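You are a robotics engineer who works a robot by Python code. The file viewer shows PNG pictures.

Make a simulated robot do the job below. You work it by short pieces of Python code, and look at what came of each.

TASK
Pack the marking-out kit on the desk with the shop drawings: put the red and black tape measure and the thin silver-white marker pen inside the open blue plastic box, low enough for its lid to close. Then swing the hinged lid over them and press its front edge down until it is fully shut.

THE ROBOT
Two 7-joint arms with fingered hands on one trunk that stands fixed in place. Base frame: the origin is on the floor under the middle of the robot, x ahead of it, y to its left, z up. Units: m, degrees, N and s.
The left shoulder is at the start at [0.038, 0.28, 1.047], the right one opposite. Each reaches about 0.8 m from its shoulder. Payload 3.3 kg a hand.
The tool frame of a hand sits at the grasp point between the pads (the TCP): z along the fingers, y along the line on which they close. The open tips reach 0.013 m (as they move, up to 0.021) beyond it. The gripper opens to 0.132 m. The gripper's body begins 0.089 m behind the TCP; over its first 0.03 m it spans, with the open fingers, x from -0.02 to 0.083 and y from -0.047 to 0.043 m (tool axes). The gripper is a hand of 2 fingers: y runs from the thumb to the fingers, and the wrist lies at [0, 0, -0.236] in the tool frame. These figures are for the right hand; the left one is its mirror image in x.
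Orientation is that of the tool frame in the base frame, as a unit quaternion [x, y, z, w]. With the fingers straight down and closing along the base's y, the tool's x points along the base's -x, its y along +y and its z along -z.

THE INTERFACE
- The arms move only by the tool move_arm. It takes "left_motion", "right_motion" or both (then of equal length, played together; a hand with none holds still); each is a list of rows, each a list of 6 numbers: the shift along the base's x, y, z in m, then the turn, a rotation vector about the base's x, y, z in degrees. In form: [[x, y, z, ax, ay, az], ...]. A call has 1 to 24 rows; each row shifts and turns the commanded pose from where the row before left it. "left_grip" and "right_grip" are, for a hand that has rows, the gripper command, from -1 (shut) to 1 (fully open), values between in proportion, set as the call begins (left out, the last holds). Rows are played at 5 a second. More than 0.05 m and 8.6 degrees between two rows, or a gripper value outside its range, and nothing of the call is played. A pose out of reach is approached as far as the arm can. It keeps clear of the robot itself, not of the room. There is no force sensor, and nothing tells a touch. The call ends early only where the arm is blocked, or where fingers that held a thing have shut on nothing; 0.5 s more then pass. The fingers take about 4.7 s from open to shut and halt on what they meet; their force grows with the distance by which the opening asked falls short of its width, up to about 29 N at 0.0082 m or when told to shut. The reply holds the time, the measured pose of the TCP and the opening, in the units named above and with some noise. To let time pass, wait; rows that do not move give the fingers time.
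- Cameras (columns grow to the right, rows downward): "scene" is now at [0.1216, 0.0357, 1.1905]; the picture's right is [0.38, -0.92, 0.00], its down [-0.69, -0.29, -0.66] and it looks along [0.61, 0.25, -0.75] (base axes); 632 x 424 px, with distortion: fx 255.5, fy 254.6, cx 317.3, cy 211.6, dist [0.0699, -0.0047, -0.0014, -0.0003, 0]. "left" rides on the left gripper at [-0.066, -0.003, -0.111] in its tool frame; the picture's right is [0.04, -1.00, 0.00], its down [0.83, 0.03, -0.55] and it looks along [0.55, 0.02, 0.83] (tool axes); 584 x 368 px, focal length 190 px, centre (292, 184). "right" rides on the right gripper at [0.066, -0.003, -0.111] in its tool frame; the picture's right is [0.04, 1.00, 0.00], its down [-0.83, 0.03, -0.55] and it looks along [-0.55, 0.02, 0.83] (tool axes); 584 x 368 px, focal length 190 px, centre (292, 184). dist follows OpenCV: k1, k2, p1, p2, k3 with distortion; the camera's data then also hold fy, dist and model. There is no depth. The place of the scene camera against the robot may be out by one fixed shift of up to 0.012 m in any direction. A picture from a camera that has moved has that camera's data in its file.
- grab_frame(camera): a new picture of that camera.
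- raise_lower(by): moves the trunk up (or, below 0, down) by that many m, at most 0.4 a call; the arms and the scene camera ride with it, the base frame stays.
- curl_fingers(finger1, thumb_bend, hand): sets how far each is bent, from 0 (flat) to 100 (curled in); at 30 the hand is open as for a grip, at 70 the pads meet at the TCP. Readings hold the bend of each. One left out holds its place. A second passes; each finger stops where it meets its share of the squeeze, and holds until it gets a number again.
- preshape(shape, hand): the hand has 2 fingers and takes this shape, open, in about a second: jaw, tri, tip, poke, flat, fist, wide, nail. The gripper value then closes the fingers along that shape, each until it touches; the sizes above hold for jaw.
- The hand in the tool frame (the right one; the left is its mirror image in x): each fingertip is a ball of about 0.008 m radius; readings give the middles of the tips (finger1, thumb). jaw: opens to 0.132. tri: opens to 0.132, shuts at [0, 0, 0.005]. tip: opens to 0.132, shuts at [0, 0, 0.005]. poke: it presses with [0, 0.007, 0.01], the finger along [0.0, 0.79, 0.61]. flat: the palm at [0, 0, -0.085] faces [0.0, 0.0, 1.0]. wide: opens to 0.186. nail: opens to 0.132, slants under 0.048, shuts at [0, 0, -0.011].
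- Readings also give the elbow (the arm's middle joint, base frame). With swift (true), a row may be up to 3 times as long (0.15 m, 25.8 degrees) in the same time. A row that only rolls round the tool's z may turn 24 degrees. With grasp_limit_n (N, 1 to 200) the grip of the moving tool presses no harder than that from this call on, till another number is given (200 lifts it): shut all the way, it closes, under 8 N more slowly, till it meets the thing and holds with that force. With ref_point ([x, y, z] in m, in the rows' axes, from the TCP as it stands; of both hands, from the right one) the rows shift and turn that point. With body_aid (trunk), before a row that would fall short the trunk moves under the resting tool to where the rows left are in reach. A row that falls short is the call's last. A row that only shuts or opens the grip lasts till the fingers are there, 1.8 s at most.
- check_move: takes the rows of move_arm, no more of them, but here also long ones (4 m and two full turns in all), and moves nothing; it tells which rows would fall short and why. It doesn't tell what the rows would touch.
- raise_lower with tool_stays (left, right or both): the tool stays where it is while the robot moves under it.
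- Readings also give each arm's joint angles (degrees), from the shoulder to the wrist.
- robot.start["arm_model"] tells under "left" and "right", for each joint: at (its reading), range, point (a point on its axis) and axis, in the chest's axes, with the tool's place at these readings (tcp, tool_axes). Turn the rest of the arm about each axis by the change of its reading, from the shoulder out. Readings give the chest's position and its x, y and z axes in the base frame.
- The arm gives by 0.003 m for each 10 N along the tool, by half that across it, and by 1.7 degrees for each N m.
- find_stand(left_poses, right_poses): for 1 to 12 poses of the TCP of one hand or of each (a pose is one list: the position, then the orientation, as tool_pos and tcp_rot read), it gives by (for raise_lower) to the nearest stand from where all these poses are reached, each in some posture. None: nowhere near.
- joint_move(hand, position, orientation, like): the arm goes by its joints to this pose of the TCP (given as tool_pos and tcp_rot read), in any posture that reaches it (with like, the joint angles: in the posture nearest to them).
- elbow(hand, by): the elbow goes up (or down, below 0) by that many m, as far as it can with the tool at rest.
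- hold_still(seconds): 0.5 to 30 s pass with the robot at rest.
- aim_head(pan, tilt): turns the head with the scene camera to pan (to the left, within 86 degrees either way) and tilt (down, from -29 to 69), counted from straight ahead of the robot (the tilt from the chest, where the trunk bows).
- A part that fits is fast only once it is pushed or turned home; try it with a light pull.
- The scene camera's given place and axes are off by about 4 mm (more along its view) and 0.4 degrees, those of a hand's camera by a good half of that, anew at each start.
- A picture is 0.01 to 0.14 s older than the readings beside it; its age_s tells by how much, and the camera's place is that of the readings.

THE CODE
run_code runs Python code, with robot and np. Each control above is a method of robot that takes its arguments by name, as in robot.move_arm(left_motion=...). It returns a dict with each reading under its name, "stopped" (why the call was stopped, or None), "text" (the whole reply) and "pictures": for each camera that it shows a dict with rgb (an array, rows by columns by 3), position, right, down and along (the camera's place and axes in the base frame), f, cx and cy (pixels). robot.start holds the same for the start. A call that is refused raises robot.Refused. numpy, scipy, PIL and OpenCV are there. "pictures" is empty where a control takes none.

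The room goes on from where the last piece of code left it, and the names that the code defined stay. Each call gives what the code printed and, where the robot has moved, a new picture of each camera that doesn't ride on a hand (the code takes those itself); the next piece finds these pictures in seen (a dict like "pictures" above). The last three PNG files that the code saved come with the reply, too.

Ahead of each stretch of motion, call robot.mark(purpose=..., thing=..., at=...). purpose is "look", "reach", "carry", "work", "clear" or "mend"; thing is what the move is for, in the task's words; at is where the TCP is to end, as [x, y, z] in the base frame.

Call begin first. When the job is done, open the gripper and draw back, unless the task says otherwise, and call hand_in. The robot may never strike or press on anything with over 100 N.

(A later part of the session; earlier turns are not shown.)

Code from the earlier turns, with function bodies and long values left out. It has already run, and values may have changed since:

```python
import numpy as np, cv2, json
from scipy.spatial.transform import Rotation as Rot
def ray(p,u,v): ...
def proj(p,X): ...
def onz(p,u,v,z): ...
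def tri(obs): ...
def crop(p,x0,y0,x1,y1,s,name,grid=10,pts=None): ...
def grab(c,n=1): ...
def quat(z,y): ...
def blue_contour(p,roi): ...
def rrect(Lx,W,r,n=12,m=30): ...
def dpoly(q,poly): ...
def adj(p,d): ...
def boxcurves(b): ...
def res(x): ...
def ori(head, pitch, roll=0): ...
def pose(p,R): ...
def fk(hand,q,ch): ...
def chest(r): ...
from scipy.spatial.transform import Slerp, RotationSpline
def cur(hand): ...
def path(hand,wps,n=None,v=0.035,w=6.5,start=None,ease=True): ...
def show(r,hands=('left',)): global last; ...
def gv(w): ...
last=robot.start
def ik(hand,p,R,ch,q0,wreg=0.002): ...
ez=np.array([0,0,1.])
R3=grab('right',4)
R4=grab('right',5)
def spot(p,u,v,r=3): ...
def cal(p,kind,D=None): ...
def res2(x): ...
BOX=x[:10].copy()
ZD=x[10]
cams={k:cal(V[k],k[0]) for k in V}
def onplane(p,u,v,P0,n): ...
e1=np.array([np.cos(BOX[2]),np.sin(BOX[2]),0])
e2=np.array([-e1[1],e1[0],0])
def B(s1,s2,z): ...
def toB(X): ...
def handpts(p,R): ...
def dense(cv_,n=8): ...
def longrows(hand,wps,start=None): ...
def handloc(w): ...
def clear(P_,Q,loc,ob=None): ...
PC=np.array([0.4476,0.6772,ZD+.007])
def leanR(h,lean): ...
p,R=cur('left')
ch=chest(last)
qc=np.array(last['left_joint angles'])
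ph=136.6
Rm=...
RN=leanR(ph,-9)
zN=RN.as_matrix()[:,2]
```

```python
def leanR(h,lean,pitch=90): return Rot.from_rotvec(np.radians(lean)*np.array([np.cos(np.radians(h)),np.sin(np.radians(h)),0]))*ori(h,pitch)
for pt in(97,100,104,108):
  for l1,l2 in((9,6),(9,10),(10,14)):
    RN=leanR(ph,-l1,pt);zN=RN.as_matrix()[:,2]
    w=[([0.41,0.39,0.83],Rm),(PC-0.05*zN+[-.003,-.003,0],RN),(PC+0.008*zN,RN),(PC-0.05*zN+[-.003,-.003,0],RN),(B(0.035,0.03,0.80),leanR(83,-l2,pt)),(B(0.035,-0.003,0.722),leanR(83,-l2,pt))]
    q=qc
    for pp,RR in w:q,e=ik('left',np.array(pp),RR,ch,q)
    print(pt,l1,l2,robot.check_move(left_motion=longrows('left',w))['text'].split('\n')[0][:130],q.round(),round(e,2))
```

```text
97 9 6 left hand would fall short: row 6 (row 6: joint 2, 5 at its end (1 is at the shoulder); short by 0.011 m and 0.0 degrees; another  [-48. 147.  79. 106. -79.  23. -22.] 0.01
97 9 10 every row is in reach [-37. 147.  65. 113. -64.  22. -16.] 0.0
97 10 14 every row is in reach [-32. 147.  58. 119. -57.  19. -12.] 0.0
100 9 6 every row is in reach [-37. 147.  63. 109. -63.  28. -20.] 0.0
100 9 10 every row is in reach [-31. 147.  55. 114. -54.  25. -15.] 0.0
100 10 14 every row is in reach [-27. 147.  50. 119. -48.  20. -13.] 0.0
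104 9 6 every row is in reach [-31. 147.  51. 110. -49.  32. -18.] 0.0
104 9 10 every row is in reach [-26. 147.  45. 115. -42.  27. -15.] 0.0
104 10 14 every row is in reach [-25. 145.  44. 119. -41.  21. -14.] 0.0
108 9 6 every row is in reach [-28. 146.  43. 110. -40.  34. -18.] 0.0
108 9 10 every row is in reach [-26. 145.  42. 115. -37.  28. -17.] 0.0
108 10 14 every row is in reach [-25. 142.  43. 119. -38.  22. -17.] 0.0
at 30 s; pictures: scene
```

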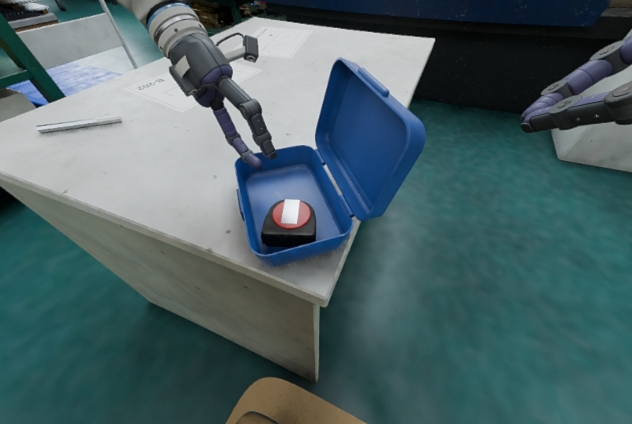

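```python
RN=leanR(ph,-8.5,97);zN=RN.as_matrix()[:,2];PRE=PC-0.055*zN+[-.003,-.003,0]
rows,P_,Q=path('left',[([0.41,0.39,0.83],Rm)],w=7.2)
print(len(rows),np.linalg.norm(np.array(rows)[:,3:],axis=1).max(),clear(P_,Q,handloc(.046)).round(3))
ck=robot.check_move(left_motion=rows+longrows('left',[(PRE,RN),(PC+0.008*zN,RN)],start=(P_[-1],Rm)))['text'];print(ck)
if ck.startswith('every row'):
    robot.mark(purpose='reach',thing='thin silver-white marker pen',at=PC.tolist())
    show(robot.move_arm(left_motion=rows))
    if last['stopped'] is None:
        show(robot.preshape(shape='nail',hand='left'))
        rows,P_,Q=path('left',[(PRE,RN)],n=20)
        ck=robot.check_move(left_motion=rows)['text'];print(ck)
        if ck.startswith('every row'):
            show(robot.move_arm(left_motion=rows,left_grip=gv(0.027)))
    L10=grab('left',4);S10=grab('scene',4)
    crop(L10,0,0,584,368,2,'a.png',grid=20);crop(S10,0,40,150,160,7,'b.png')
```

```text
14 6.7324718957081435 [0.025 0.021 0.017 0.02  0.021 0.029 0.043 0.06  0.067 0.068 0.073 0.077 0.083 0.088 0.093]
every row is in reach
left fingertips at the last pose, as now bent (base frame): [[0.429, 0.654, 0.709], [0.471, 0.699, 0.718]]
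t 33.5 stopped None
left [0.4102, 0.3882, 0.8307] [-0.382, 0.92, -0.088, -0.025] w 0.0461 [56.0, 56.0] [[0.0006, 0.031, 0.0052], [-0.0003, -0.0305, 0.0049]] q [-7.4, 144.1, 25.4, 89.8, -72.8, 58.0, -100.9] elbow [0.1738, 0.445, 1.1026]
chest [0.0495, 0.0002, 0.888] [0.9747, -0.0002, -0.2236]
t 34.4 stopped None
left [0.4101, 0.3881, 0.8307] [-0.382, 0.92, -0.088, -0.025] w 0.131 [31.0, 32.0] [[0.0003, 0.0722, 0.0057], [-0.0003, -0.0733, 0.0047]] q [-7.4, 144.1, 25.4, 89.9, -72.8, 58.0, -101.0] elbow [0.1738, 0.445, 1.1026]
chest [0.0495, 0.0002, 0.888] [0.9747, -0.0002, -0.2236]
every row is in reach
left fingertips at the last pose, as now bent (base frame): [[0.385, 0.621, 0.763], [0.484, 0.726, 0.785]]
t 39.5 stopped None
left [0.4347, 0.6735, 0.7792] [0.924, -0.371, 0.08, -0.046] w 0.0288 [67.0, 52.0] [[0.0007, 0.0209, -0.0106], [-0.0003, -0.0228, -0.0108]] q [-33.8, 138.4, -4.5, 33.2, -63.6, 69.7, -55.3] elbow [0.2418, 0.4757, 1.0104]
chest [0.051, 0.0011, 0.8859] [0.9745, -0.0003, -0.2245]
at 40 s; pictures: scene, a.png, b.png
```

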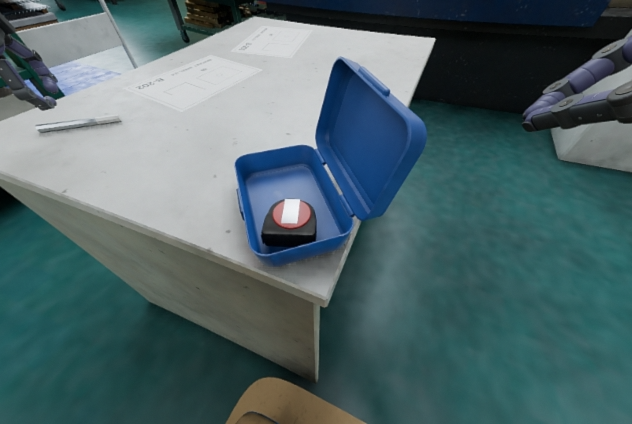

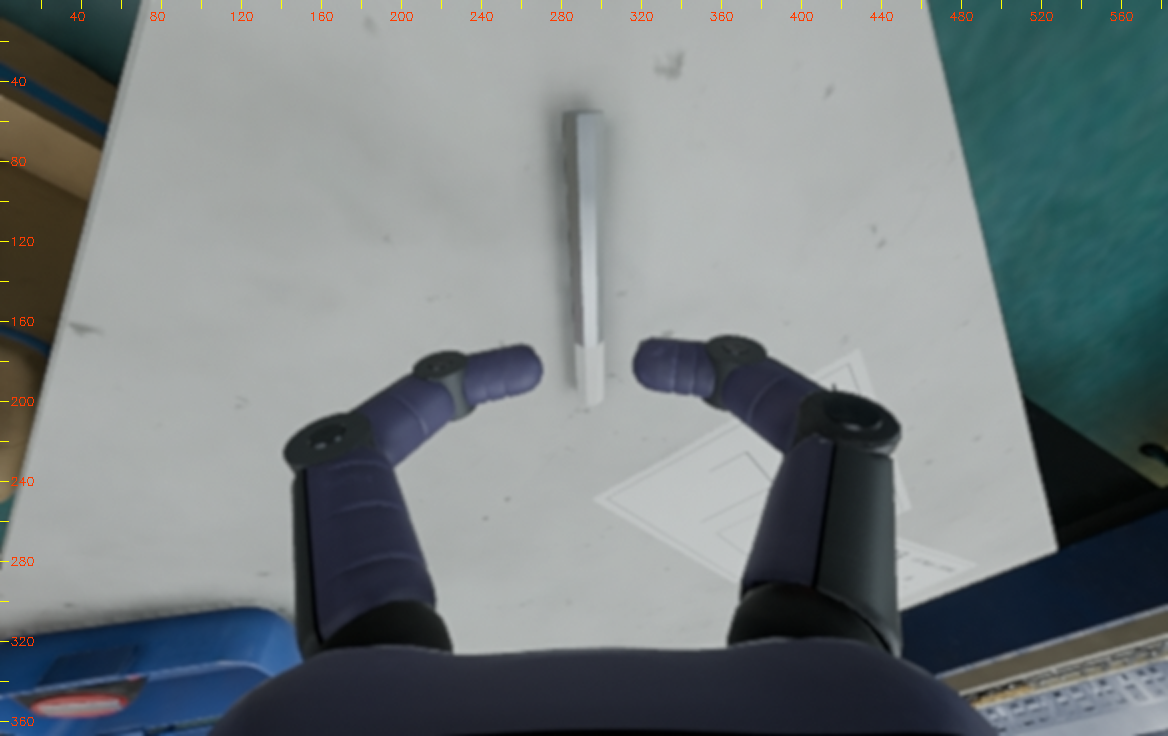

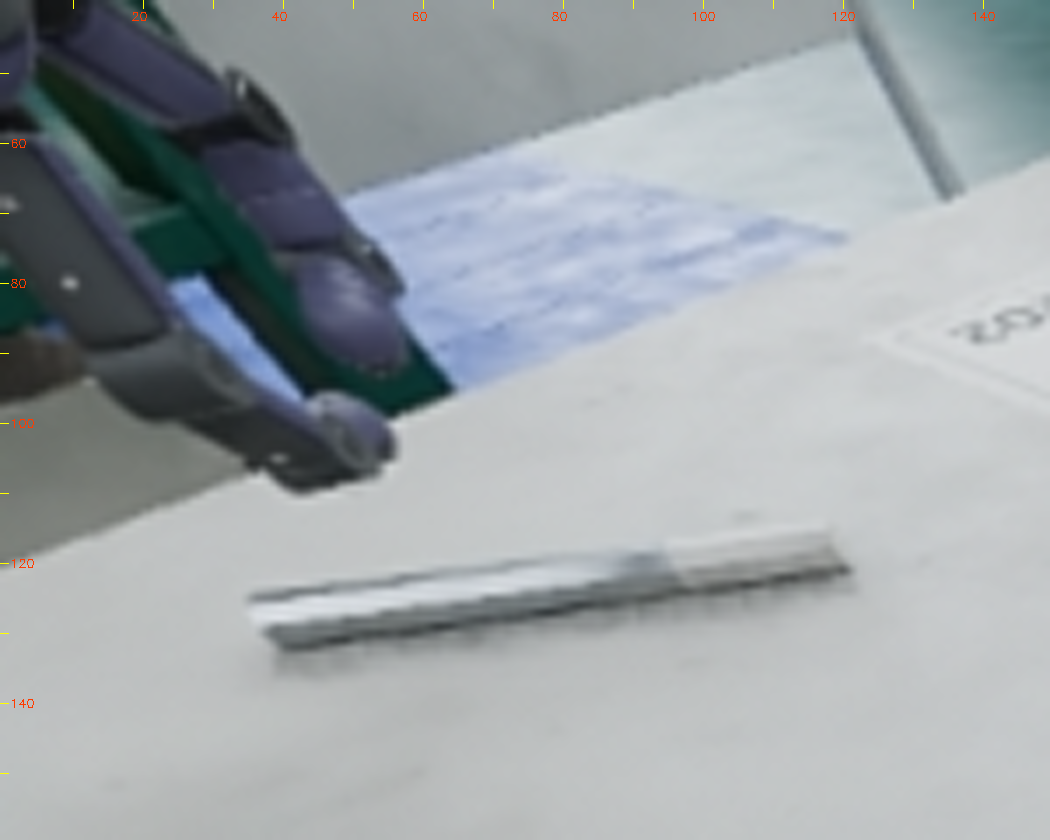

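```python
l10=cal(L10,'L');s10=cal(S10,'S')
A=onz(l10,291.2,56,ZD+.007);Bp=onz(l10,295,200,ZD+.007);print(A,Bp,np.linalg.norm(A-Bp),np.degrees(np.arctan2(*(A-Bp)[[1,0]])))
print(tri([(l10,291.2,56),(cams['S4'],39,129),(cams['L0'],20,14),(cams['R0'],541.5,153)]),tri([(l10,295,200),(cams['S4'],120,118),(cams['L4'],67.5,344)]))
print('width',np.linalg.norm(onz(l10,281,60,ZD+.007)-onz(l10,301.5,60,ZD+.007)))
print('desk spot',tri([(l10,334,32),(cams['S3'],109,174.7)]),tri([(l10,297,249),(cams['S4'],181.5,112),(cams['L4'],121.5,254)]))
PC2=(A+Bp)/2
mid=np.mean(last['left_fingertips'],0)
GP=np.r_[PC2[:2],ZD+0.008]-RN.apply(mid);print(PC2,GP)
rows,P_,Q=path('left',[(GP+[-.001,-.001,0.02],RN),(GP,RN)],n=8)
ck=robot.check_move(left_motion=rows)['text'];print(ck)
if ck.startswith('every row') and np.linalg.norm(PC2-PC)<0.008:
    robot.mark(purpose='reach',thing='thin silver-white marker pen',at=GP.tolist())
    show(robot.move_arm(left_motion=rows))
    p,R=cur('left');print(p+R.apply(np.array(last['left_fingertips'])))
    L11=grab('left',3);S11=grab('scene',3)
    crop(L11,0,0,584,368,2,'a.png',grid=20);crop(S11,0,40,150,160,7,'b.png')
```

```text
[0.3947 0.7249 0.7262] [0.4921 0.6292 0.7262] 0.13659777898251274 135.52753399546117
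(array([0.3977, 0.7241, 0.7263]), [0.0031, 0.0023, 0.0015, 0.0009]) (array([0.4953, 0.6292, 0.7263]), [0.0026, 0.0008, 0.0019])
width 0.014193897140609668
desk spot (array([0.4114, 0.754 , 0.7207]), [0.0037, 0.0037]) (array([0.5807, 0.5479, 0.7179]), [0.0026, 0.0018, 0.0009])
[0.4434 0.677  0.7262] [0.4446 0.6767 0.7166]
every row is in reach
left fingertips at the last pose, as now bent (base frame): [[0.427, 0.662, 0.724], [0.456, 0.693, 0.731]]
t 41.6 stopped None
left [0.4427, 0.6754, 0.7189] [0.924, -0.371, 0.086, -0.046] w 0.0285 [69.0, 52.0] [[-0.0001, 0.0194, -0.0123], [-0.0003, -0.0228, -0.0108]] q [-36.9, 131.5, 9.6, 38.8, -63.2, 54.6, -53.4] elbow [0.2341, 0.4952, 0.9908]
chest [0.0499, 0.0014, 0.886] [0.9746, -0.0001, -0.2237]
[[0.4271 0.6612 0.7281]
 [0.4558 0.6918 0.7328]]
at 42 s; pictures: scene, a.png, b.png
```

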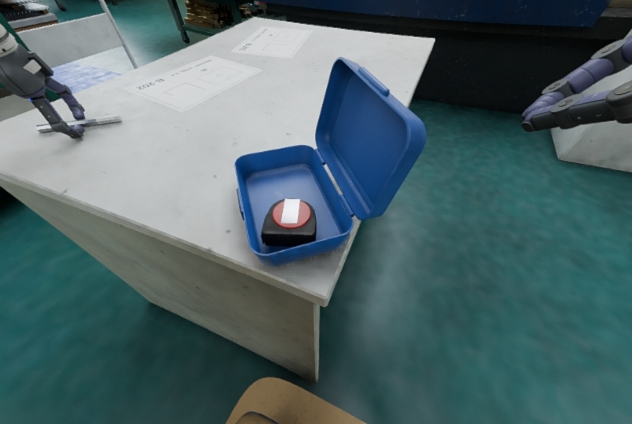

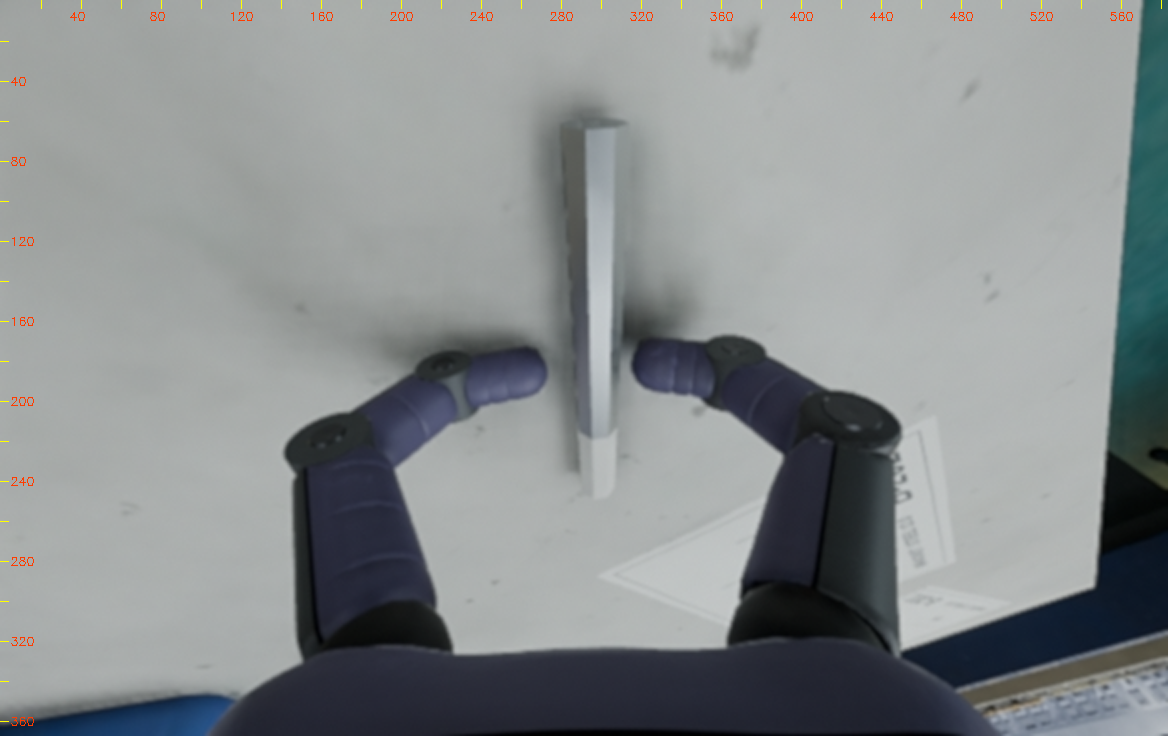

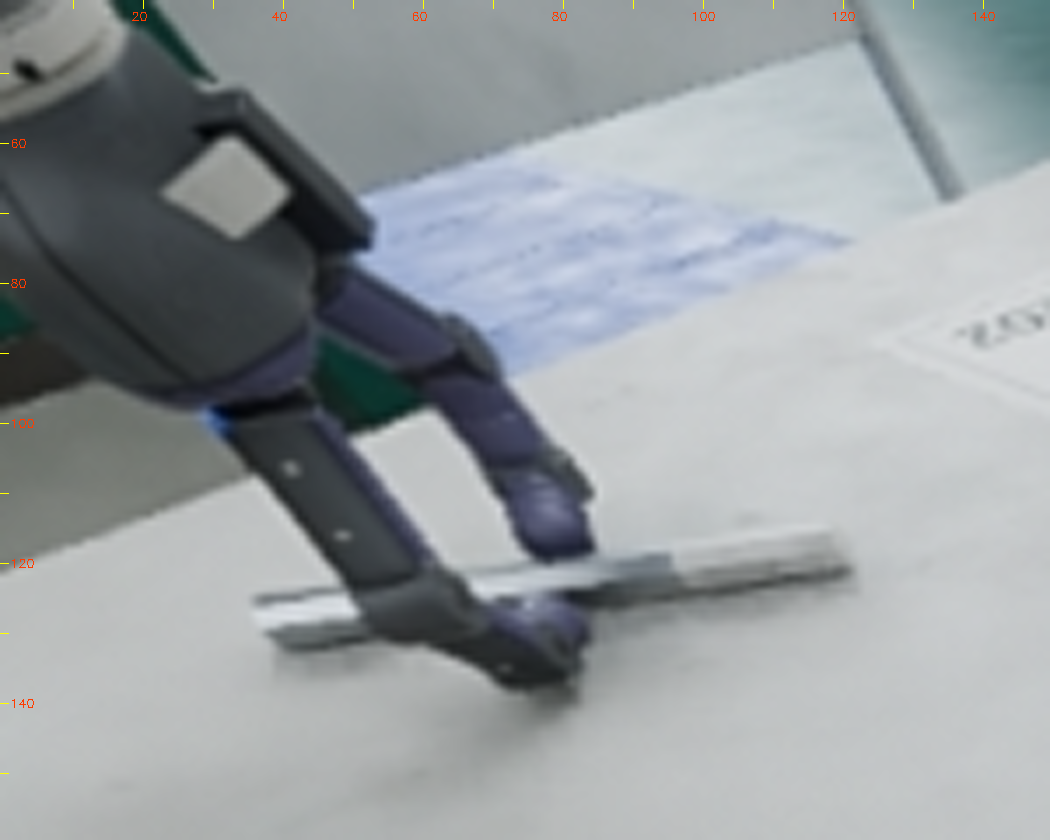

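```python
robot.mark(purpose='reach',thing='thin silver-white marker pen',at=GP.tolist())
show(robot.move_arm(left_motion=[[0.001,0.001,-0.0025,0,0,0]]+[[0]*6]*8,left_grip=-1,grasp_limit_n=5))
p,R=cur('left');print(p+R.apply(np.array(last['left_fingertips'])))
L12=grab('left',3);S12=grab('scene',3)
crop(L12,140,40,450,270,4,'a.png',grid=20);crop(S12,0,40,150,160,7,'b.png')
```

```text
t 43.5 stopped None
left [0.4445, 0.678, 0.7167] [0.924, -0.371, 0.086, -0.045] w 0.0141 [73.0, 56.0] [[-0.0007, 0.0122, -0.0142], [0.0008, -0.0147, -0.0119]] q [-37.9, 131.7, 9.3, 38.0, -62.4, 55.4, -52.9] elbow [0.2354, 0.4961, 0.9881]
chest [0.05, 0.0012, 0.8859] [0.9746, -0.0001, -0.2238]
[[0.433  0.6694 0.7288]
 [0.4527 0.6878 0.7306]]
at 44 s; pictures: scene, a.png, b.png
```

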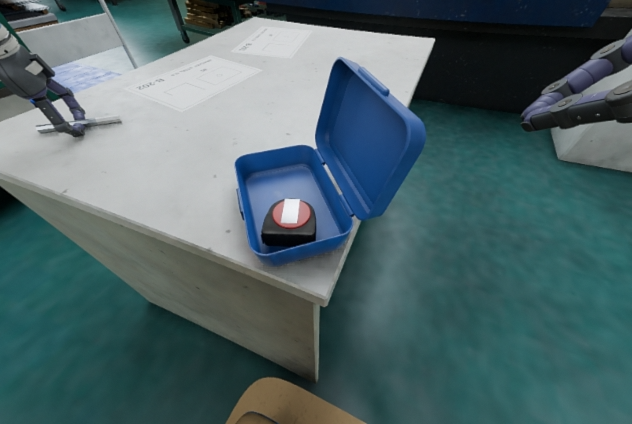

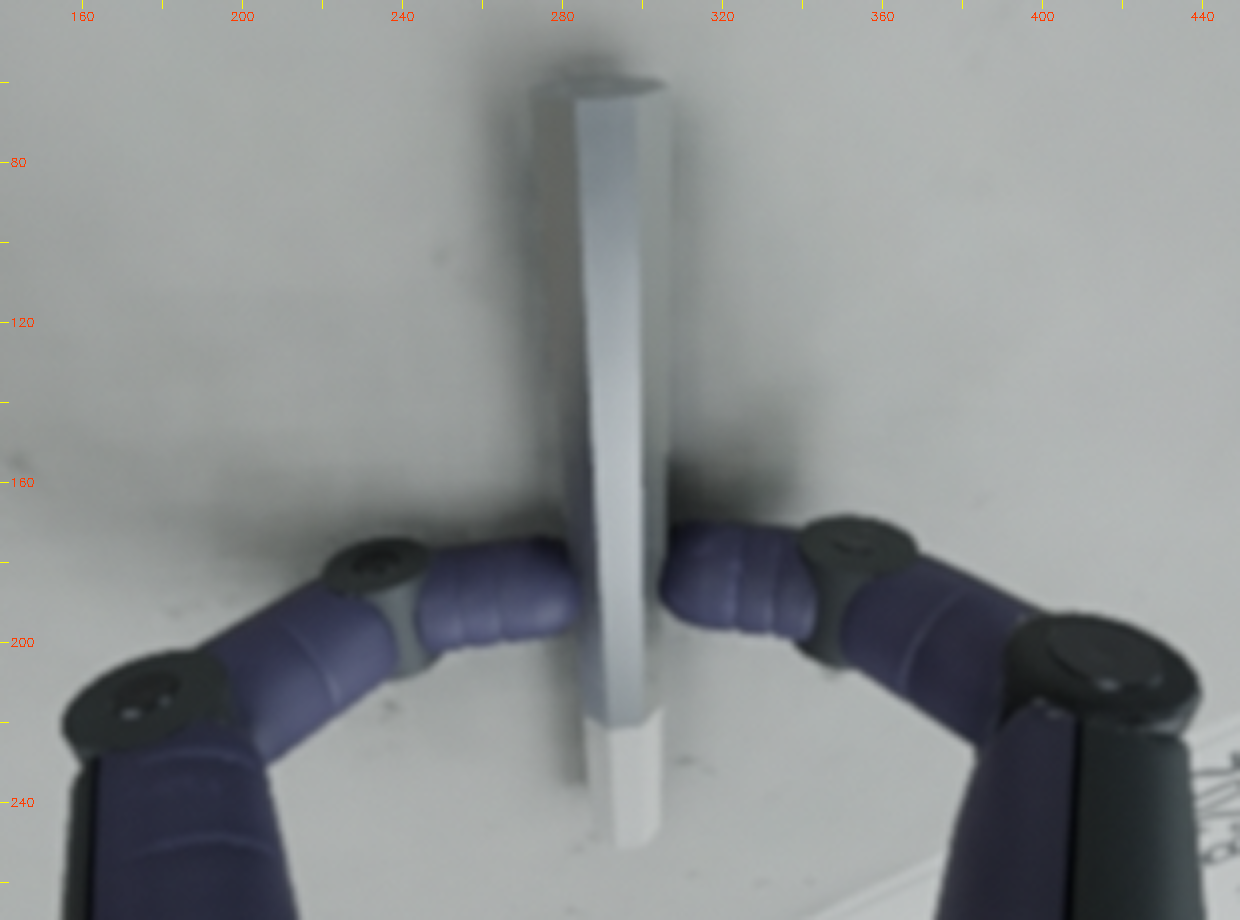

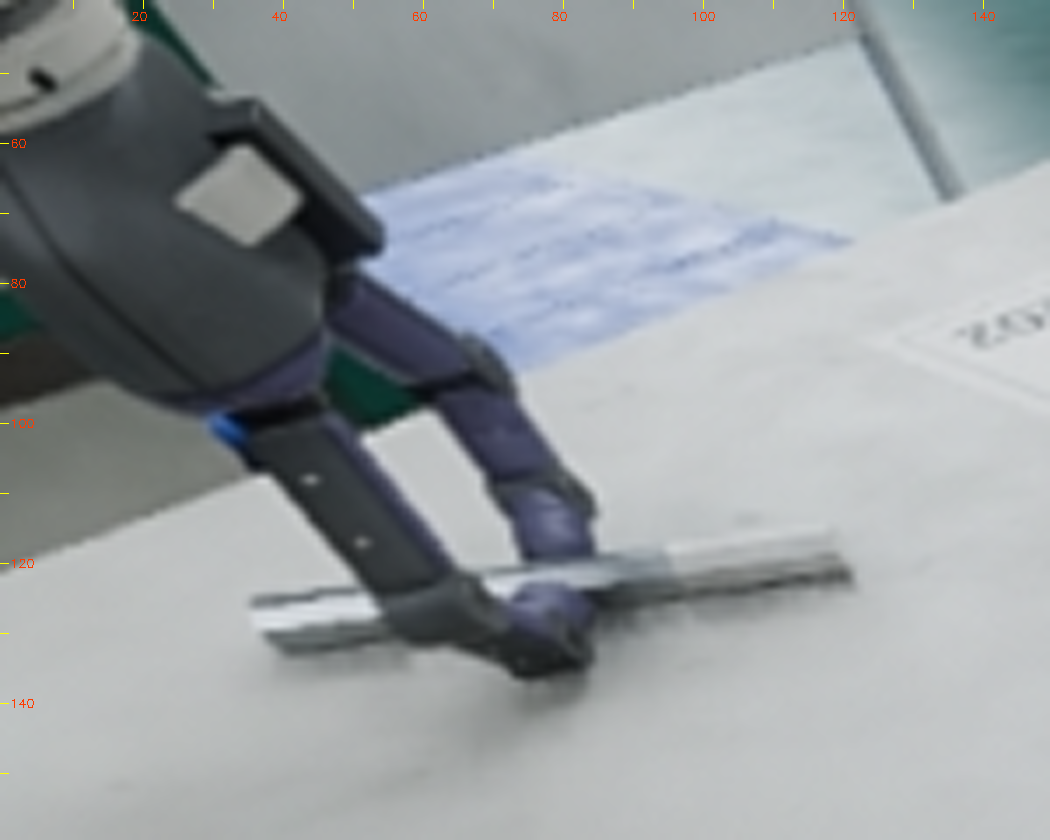

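```python
robot.mark(purpose='carry',thing='thin silver-white marker pen',at=B(0.035,-0.003,0.721).tolist())
show(robot.move_arm(left_motion=[[-0.0005,-0.0005,0.005,0,0,0]]+[[-0.001,-0.001,0.008,0,0,0]]*3))
p,R=cur('left');print(p+R.apply(np.array(last['left_fingertips'])))
L13=grab('left',3);S13=grab('scene',3)
crop(L13,140,40,450,270,4,'a.png',grid=20);crop(S13,0,40,150,160,7,'b.png')
```

```text
t 44.7 stopped None
left [0.4414, 0.6756, 0.7445] [0.923, -0.371, 0.087, -0.046] w 0.0123 [73.0, 56.0] [[0.0005, 0.0129, -0.0115], [-0.0001, -0.0154, -0.0116]] q [-35.9, 134.1, 5.7, 35.6, -65.3, 59.8, -55.8] elbow [0.2382, 0.4872, 0.9953]
chest [0.0496, 0.0011, 0.8871] [0.9747, -0.0004, -0.2235]
[[0.4308 0.6657 0.7539]
 [0.4495 0.6865 0.7582]]
at 45 s; pictures: scene, a.png, b.png
```

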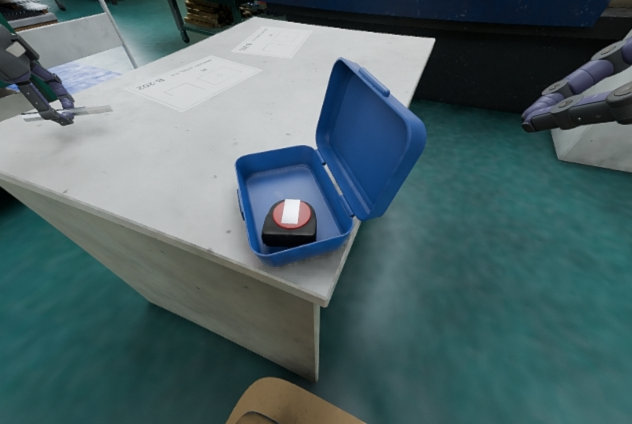

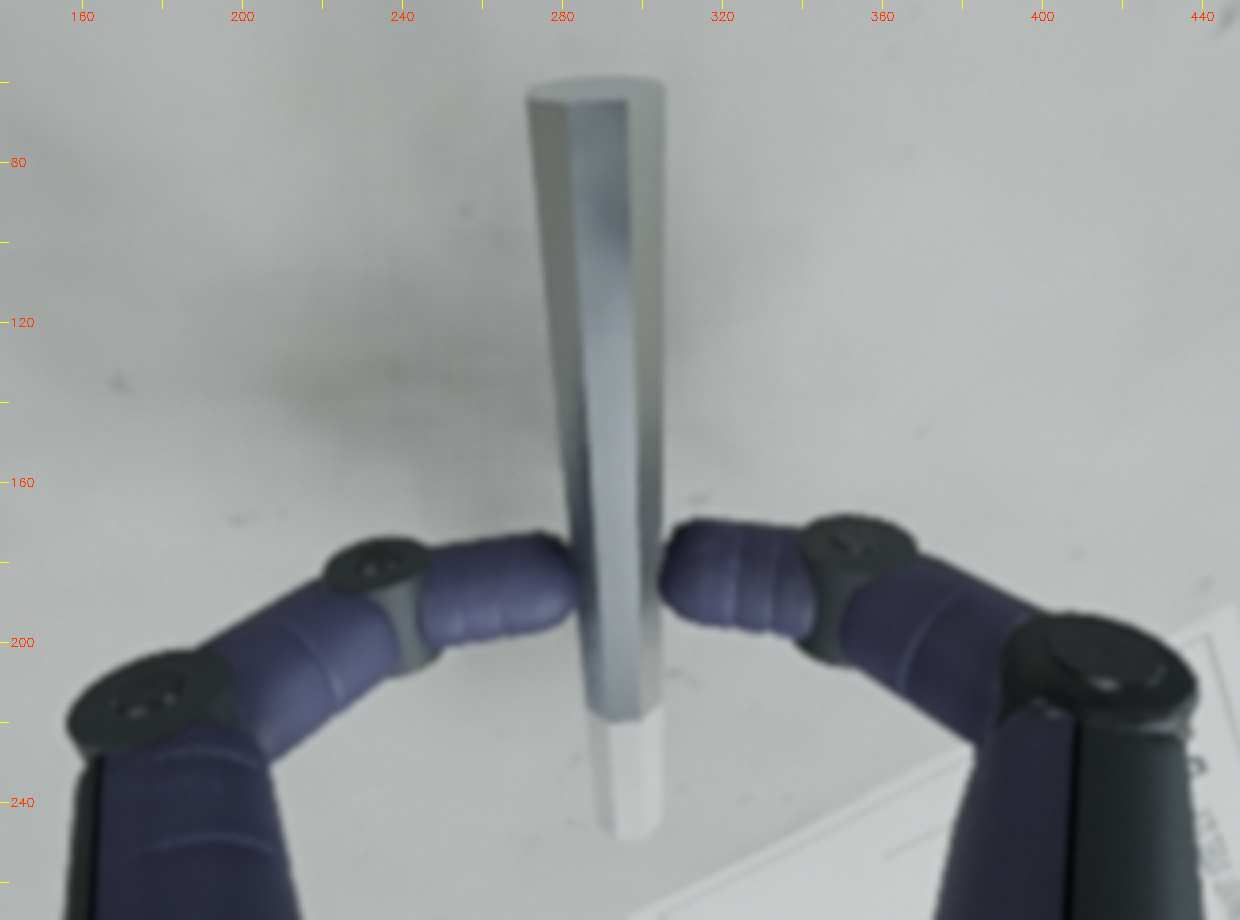

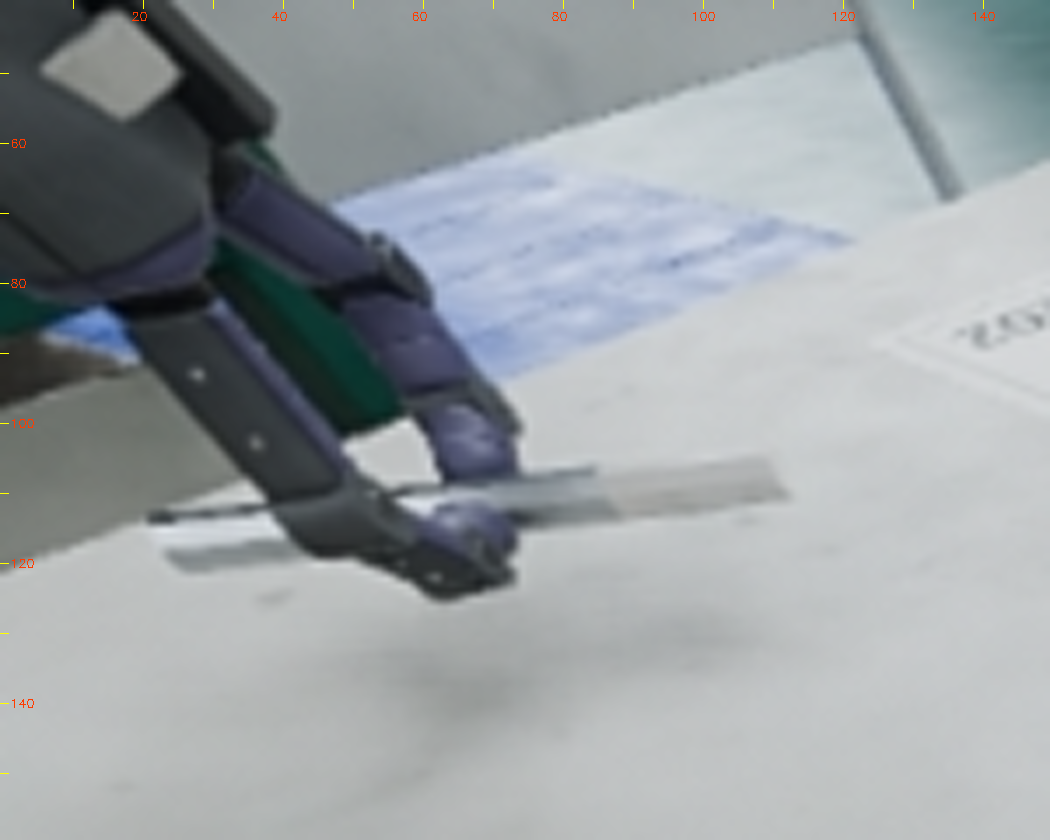

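```python
l13=cal(L13,'L');s13=cal(S13,'S');p,R=cur('left')
ends=np.array([tri([(l13,288.5,62),(s13,23,117)])[0],tri([(l13,296,246),(s13,110.5,107.5)])[0]])
penT=R.inv().apply(ends-p);print(penT,np.linalg.norm(penT[0]-penT[1]))
penC=np.array([penT[:,0].mean(),-0.0012,-0.0105])
RQ=leanR(84.5,-7.5,100)
QF=B(0.039,-0.006,ZD+0.0125)-RQ.apply(penC);QH=QF+[0,0.003,0.05]
print('ends at place',toB(QF+RQ.apply(penT)))
wps=[([0.425,0.56,0.79],leanR(122,-9,98)),([0.43,0.32,0.80],leanR(93,-9,100)),(QH,RQ)]
rows,P_,Q=path('left',wps,n=22)
print(clear(P_,Q,np.linspace(*penT,15)).round(3),clear(P_,Q,handloc(.05)).round(3))
ck=robot.check_move(left_motion=rows+[[0,-0.003,-0.05,0,0,0]])['text'];print(ck)
if ck.startswith('every row'):
    robot.mark(purpose='carry',thing='thin silver-white marker pen',at=QF.tolist())
    show(robot.move_arm(left_motion=rows))
    L14=grab('left',3);S14=grab('scene',3)
    tg=np.linspace(*(QF+RQ.apply(penT)),8)
    crop(L14,0,0,584,368,2,'a.png',grid=20,pts=proj(cal(L14,'L'),np.vstack([tg,boxcurves(BOX)[0]])));crop(S14,200,60,440,280,4,'b.png',pts=proj(cal(S14,'S'),tg))
```

```text
[[-0.0659 -0.0021 -0.0178]
 [ 0.0691  0.0007  0.0005]] 0.13620385457100695
ends at place [[ 0.089   0.0397  0.7273]
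 [-0.0119 -0.0517  0.7323]]
[0.34  0.328 0.313 0.296 0.276 0.255 0.231 0.206 0.18  0.153 0.125 0.099 0.075 0.057 0.049 0.049 0.048 0.044 0.038 0.032 0.026 0.021 0.021] [0.336 0.327 0.317 0.305 0.291 0.274 0.256 0.234 0.211 0.187 0.162 0.137 0.113 0.09  0.07  0.053 0.038 0.026 0.019 0.01  0.017 0.023 0.028]
every row is in reach
left fingertips at the last pose, as now bent (base frame): [[0.427, 0.204, 0.73], [0.455, 0.201, 0.733]]
t 49.5 stopped None
left [0.4407, 0.2022, 0.7702] [-0.665, 0.739, -0.108, -0.02] w 0.0111 [73.0, 57.0] [[0.0005, 0.0129, -0.0115], [-0.0001, -0.0154, -0.0116]] q [-37.0, 146.2, 74.7, 104.7, -75.6, 31.1, -21.9] elbow [0.2681, 0.4184, 1.043]
chest [0.0511, 0.0002, 0.8872] [0.9746, 0.0, -0.2238]
at 49 s; pictures: scene, a.png, b.png
```

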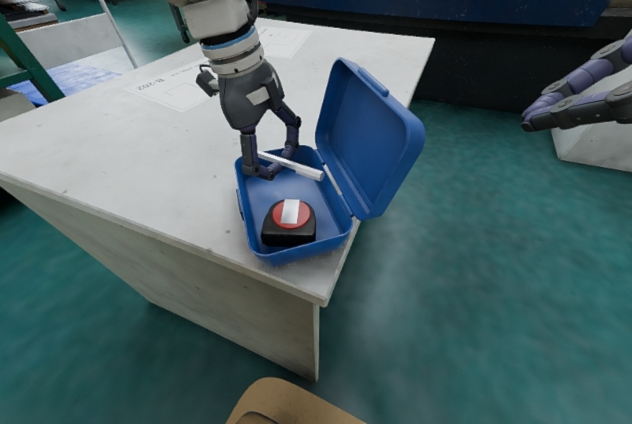

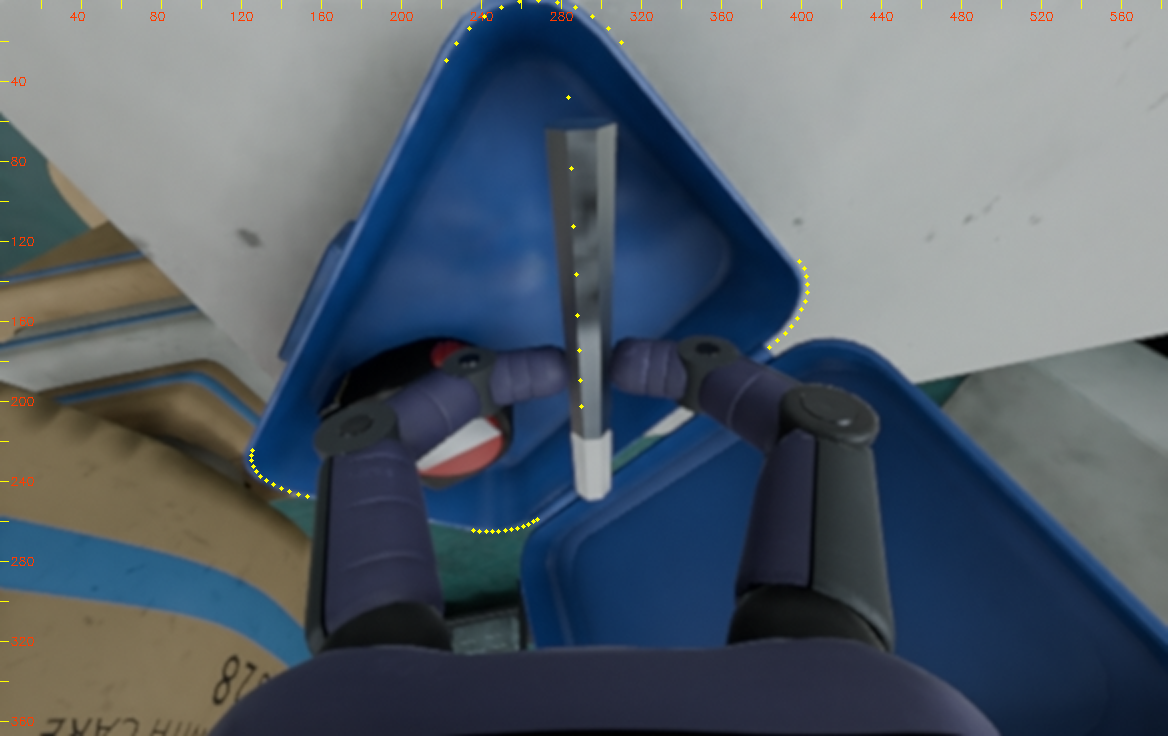

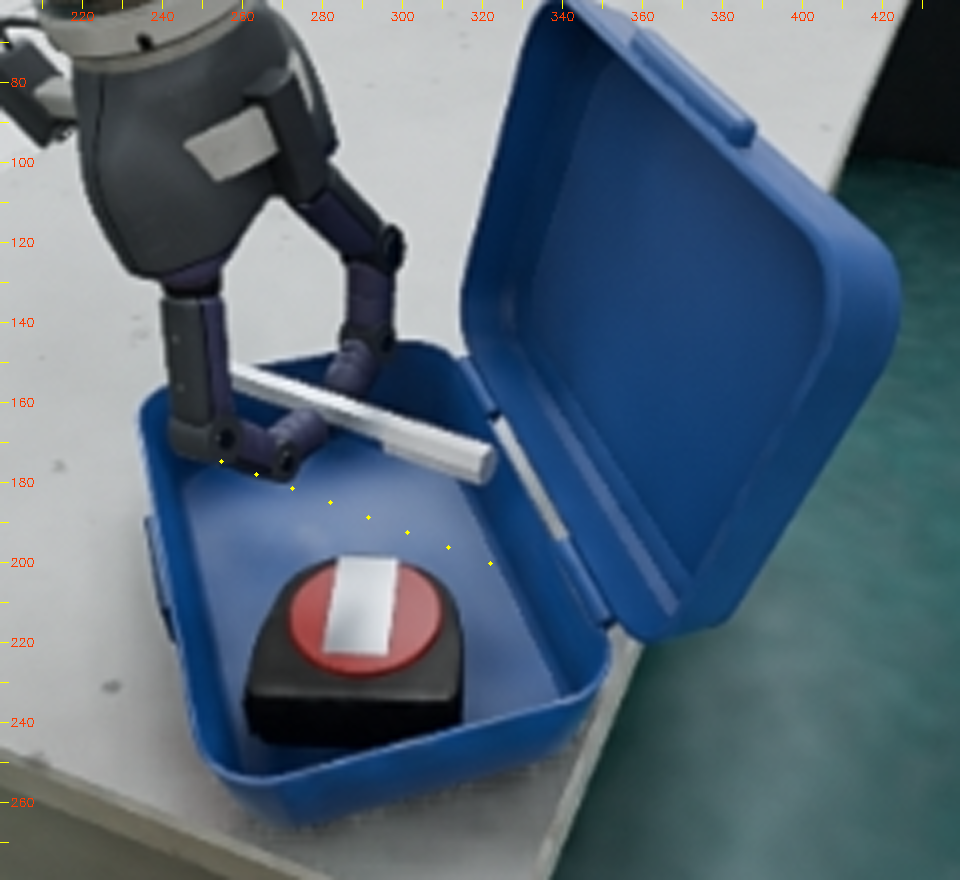

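```python
p,R=cur('left');print(QF)
QF2=QF+[-0.0005,0.002,0]
rows,P_,Q=path('left',[(QF2,RQ)],n=7)
robot.mark(purpose='carry',thing='thin silver-white marker pen',at=QF2.tolist())
show(robot.move_arm(left_motion=rows))
p,R=cur('left');print(toB(p+R.apply(np.array(last['left_fingertips']))))
L15=grab('left',3);S15=grab('scene',3)
crop(L15,0,0,584,368,2,'a.png',grid=20);crop(S15,200,60,440,280,4,'b.png',pts=proj(cal(S15,'S'),boxcurves(BOX)[0]))
```

```text
[0.442  0.2013 0.721 ]
t 51.4 stopped None
left [0.4423, 0.204, 0.7216] [-0.662, 0.742, -0.106, -0.022] w 0.0119 [73.0, 57.0] [[-0.0006, 0.0121, -0.0134], [-0.0001, -0.0154, -0.0116]] q [-40.8, 145.0, 69.5, 109.2, -68.2, 25.0, -19.6] elbow [0.2744, 0.4242, 1.0294]
chest [0.051, 0.0001, 0.8872] [0.9747, 0.0, -0.2237]
[[ 0.0337  0.0075  0.733 ]
 [ 0.052  -0.0131  0.7349]]
at 51 s; pictures: scene, a.png, b.png
```

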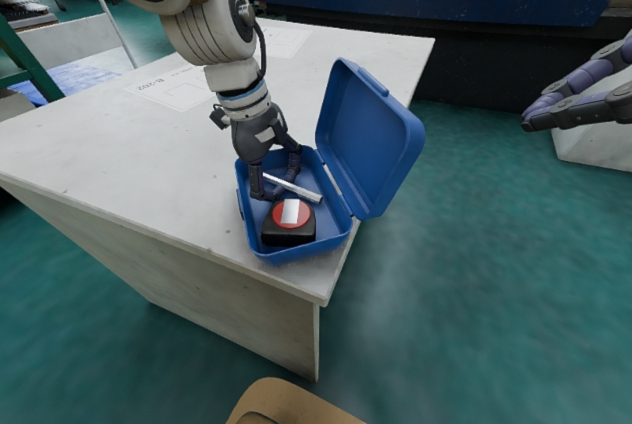

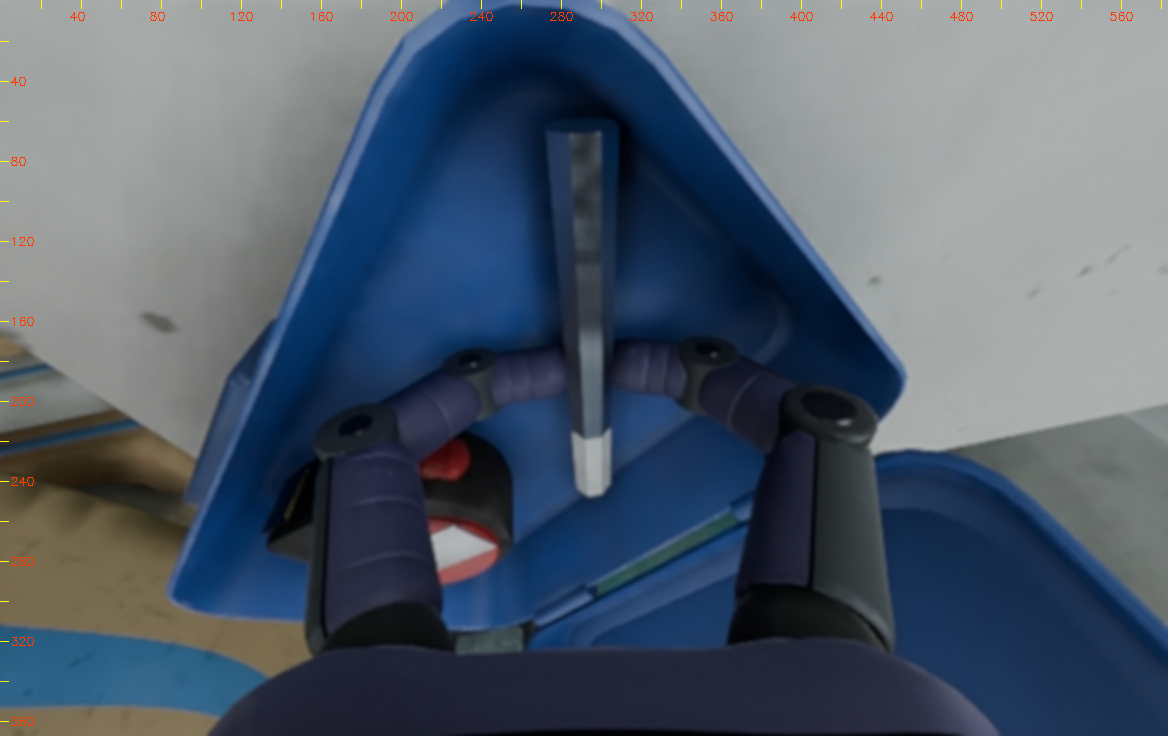

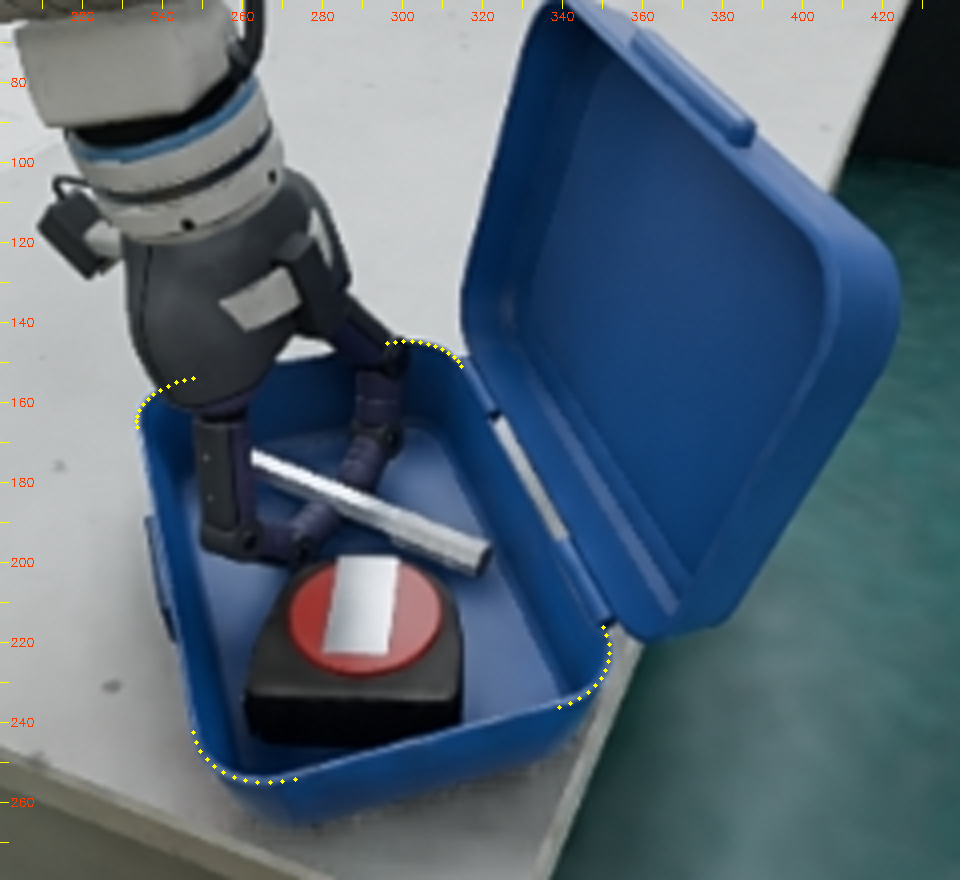

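```python
H=B(0,-(BOX[4]/2+BOX[9]),BOX[6])
def lidpt(th,r,n,s=0):
    t=np.radians(th);return H+s*e1+r*(np.cos(t)*e2+np.sin(t)*ez)+n*(-np.sin(t)*e2+np.cos(t)*ez)
th0=np.degrees(BOX[7]);rim,lr,lt=boxcurves(BOX);nl=lidpt(th0,0,1)-H
crop(R4,180,0,390,130,5,'a.png',pts=proj(cams['R4'],np.vstack([dense(lr,6),dense(lr+nl*0.025,6)])))
crop(R3,215,45,365,160,7,'b.png',pts=proj(cams['R3'],np.vstack([dense(lr,6),dense(lr+nl*0.025,6)])))
def arc(h0,p0,h1,p1,ro=180,ths=(112,95,80,65,50,35,20,8,0,-3)):
    w=[]
    for th in ths:
        f=np.clip((105-th)/97,0,1);R=ori(h0+(h1-h0)*f,p0+(p1-p0)*f,ro)
        w.append((lidpt(th,0.116+0.008*f,0.033)-0.005*R.as_matrix()[:,2],R))
    return w
ch=chest(last)
for a_ in[(110,35,85,60),(105,35,80,60),(100,35,75,60),(100,35,75,65),(95,35,70,68),(95,35,65,72)]:
    w=arc(*a_);q=np.array(last['right_joint angles']);o=[]
    for pp,RR in w:
        q,e=ik('right',pp,RR,ch,q);o.append((q.round(),round(e,2)))
    print(a_,robot.check_move(right_motion=longrows('right',w),left_motion=[[0,0,0.08,0,0,0],[0,0.22,0.05,0,0,0]]+[[0]*6]*8)['text'].split('\n')[0][:200],o[0],o[-1])
```

```text
(110, 35, 85, 60) left hand would fall short: row 1 (row 1: joint 2, 5 at its end (1 is at the shoulder); short by 0.011 m and 0.0 degrees; another posture of the arm reaches the last pose; with body_aid the robot look (array([ 125.,    0., -119.,   43.,   -0.,   76., -171.]), np.float64(0.0)) (array([ 143.,  -23., -105.,   66.,  -37.,   36., -149.]), np.float64(0.48))
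(105, 35, 80, 60) left hand would fall short: row 1 (row 1: joint 2, 5 at its end (1 is at the shoulder); short by 0.011 m and 0.0 degrees; another posture of the arm reaches the last pose; with body_aid the robot look (array([ 129.,    4., -119.,   54.,   -0.,   66., -168.]), np.float64(0.0)) (array([ 143.,  -23., -103.,   68.,  -40.,   32., -144.]), np.float64(0.5))
(100, 35, 75, 60) left hand would fall short: row 1 (row 1: joint 2, 5 at its end (1 is at the shoulder); short by 0.011 m and 0.0 degrees; another posture of the arm reaches the last pose; with body_aid the robot look (array([ 131.,    8., -120.,   62.,   -1.,   58., -165.]), np.float64(0.0)) (array([ 144.,  -23., -101.,   70.,  -43.,   29., -140.]), np.float64(0.6))
(100, 35, 75, 65) left hand would fall short: row 1 (row 1: joint 2, 5 at its end (1 is at the shoulder); short by 0.011 m and 0.0 degrees; another posture of the arm reaches the last pose; with body_aid the robot look (array([ 131.,    8., -120.,   62.,   -1.,   58., -165.]), np.float64(0.0)) (array([ 145.,  -23., -103.,   69.,  -42.,   32., -139.]), np.float64(1.97))
(95, 35, 70, 68) left hand would fall short: row 1 (row 1: joint 2, 5 at its end (1 is at the shoulder); short by 0.011 m and 0.0 degrees; another posture of the arm reaches the last pose; with body_aid the robot look (array([ 134.,   10., -121.,   70.,   -1.,   50., -162.]), np.float64(0.0)) (array([ 146.,  -23., -102.,   70.,  -43.,   32., -134.]), np.float64(2.92))
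(95, 35, 65, 72) left hand would fall short: row 1 (row 1: joint 2, 5 at its end (1 is at the shoulder); short by 0.011 m and 0.0 degrees; another posture of the arm reaches the last pose; with body_aid the robot look (array([ 134.,   10., -121.,   70.,   -1.,   50., -162.]), np.float64(0.0)) (array([ 147.,  -23., -103.,   71.,  -44.,   33., -129.]), np.float64(4.14))
at 51 s; pictures: scene, a.png, b.png
```

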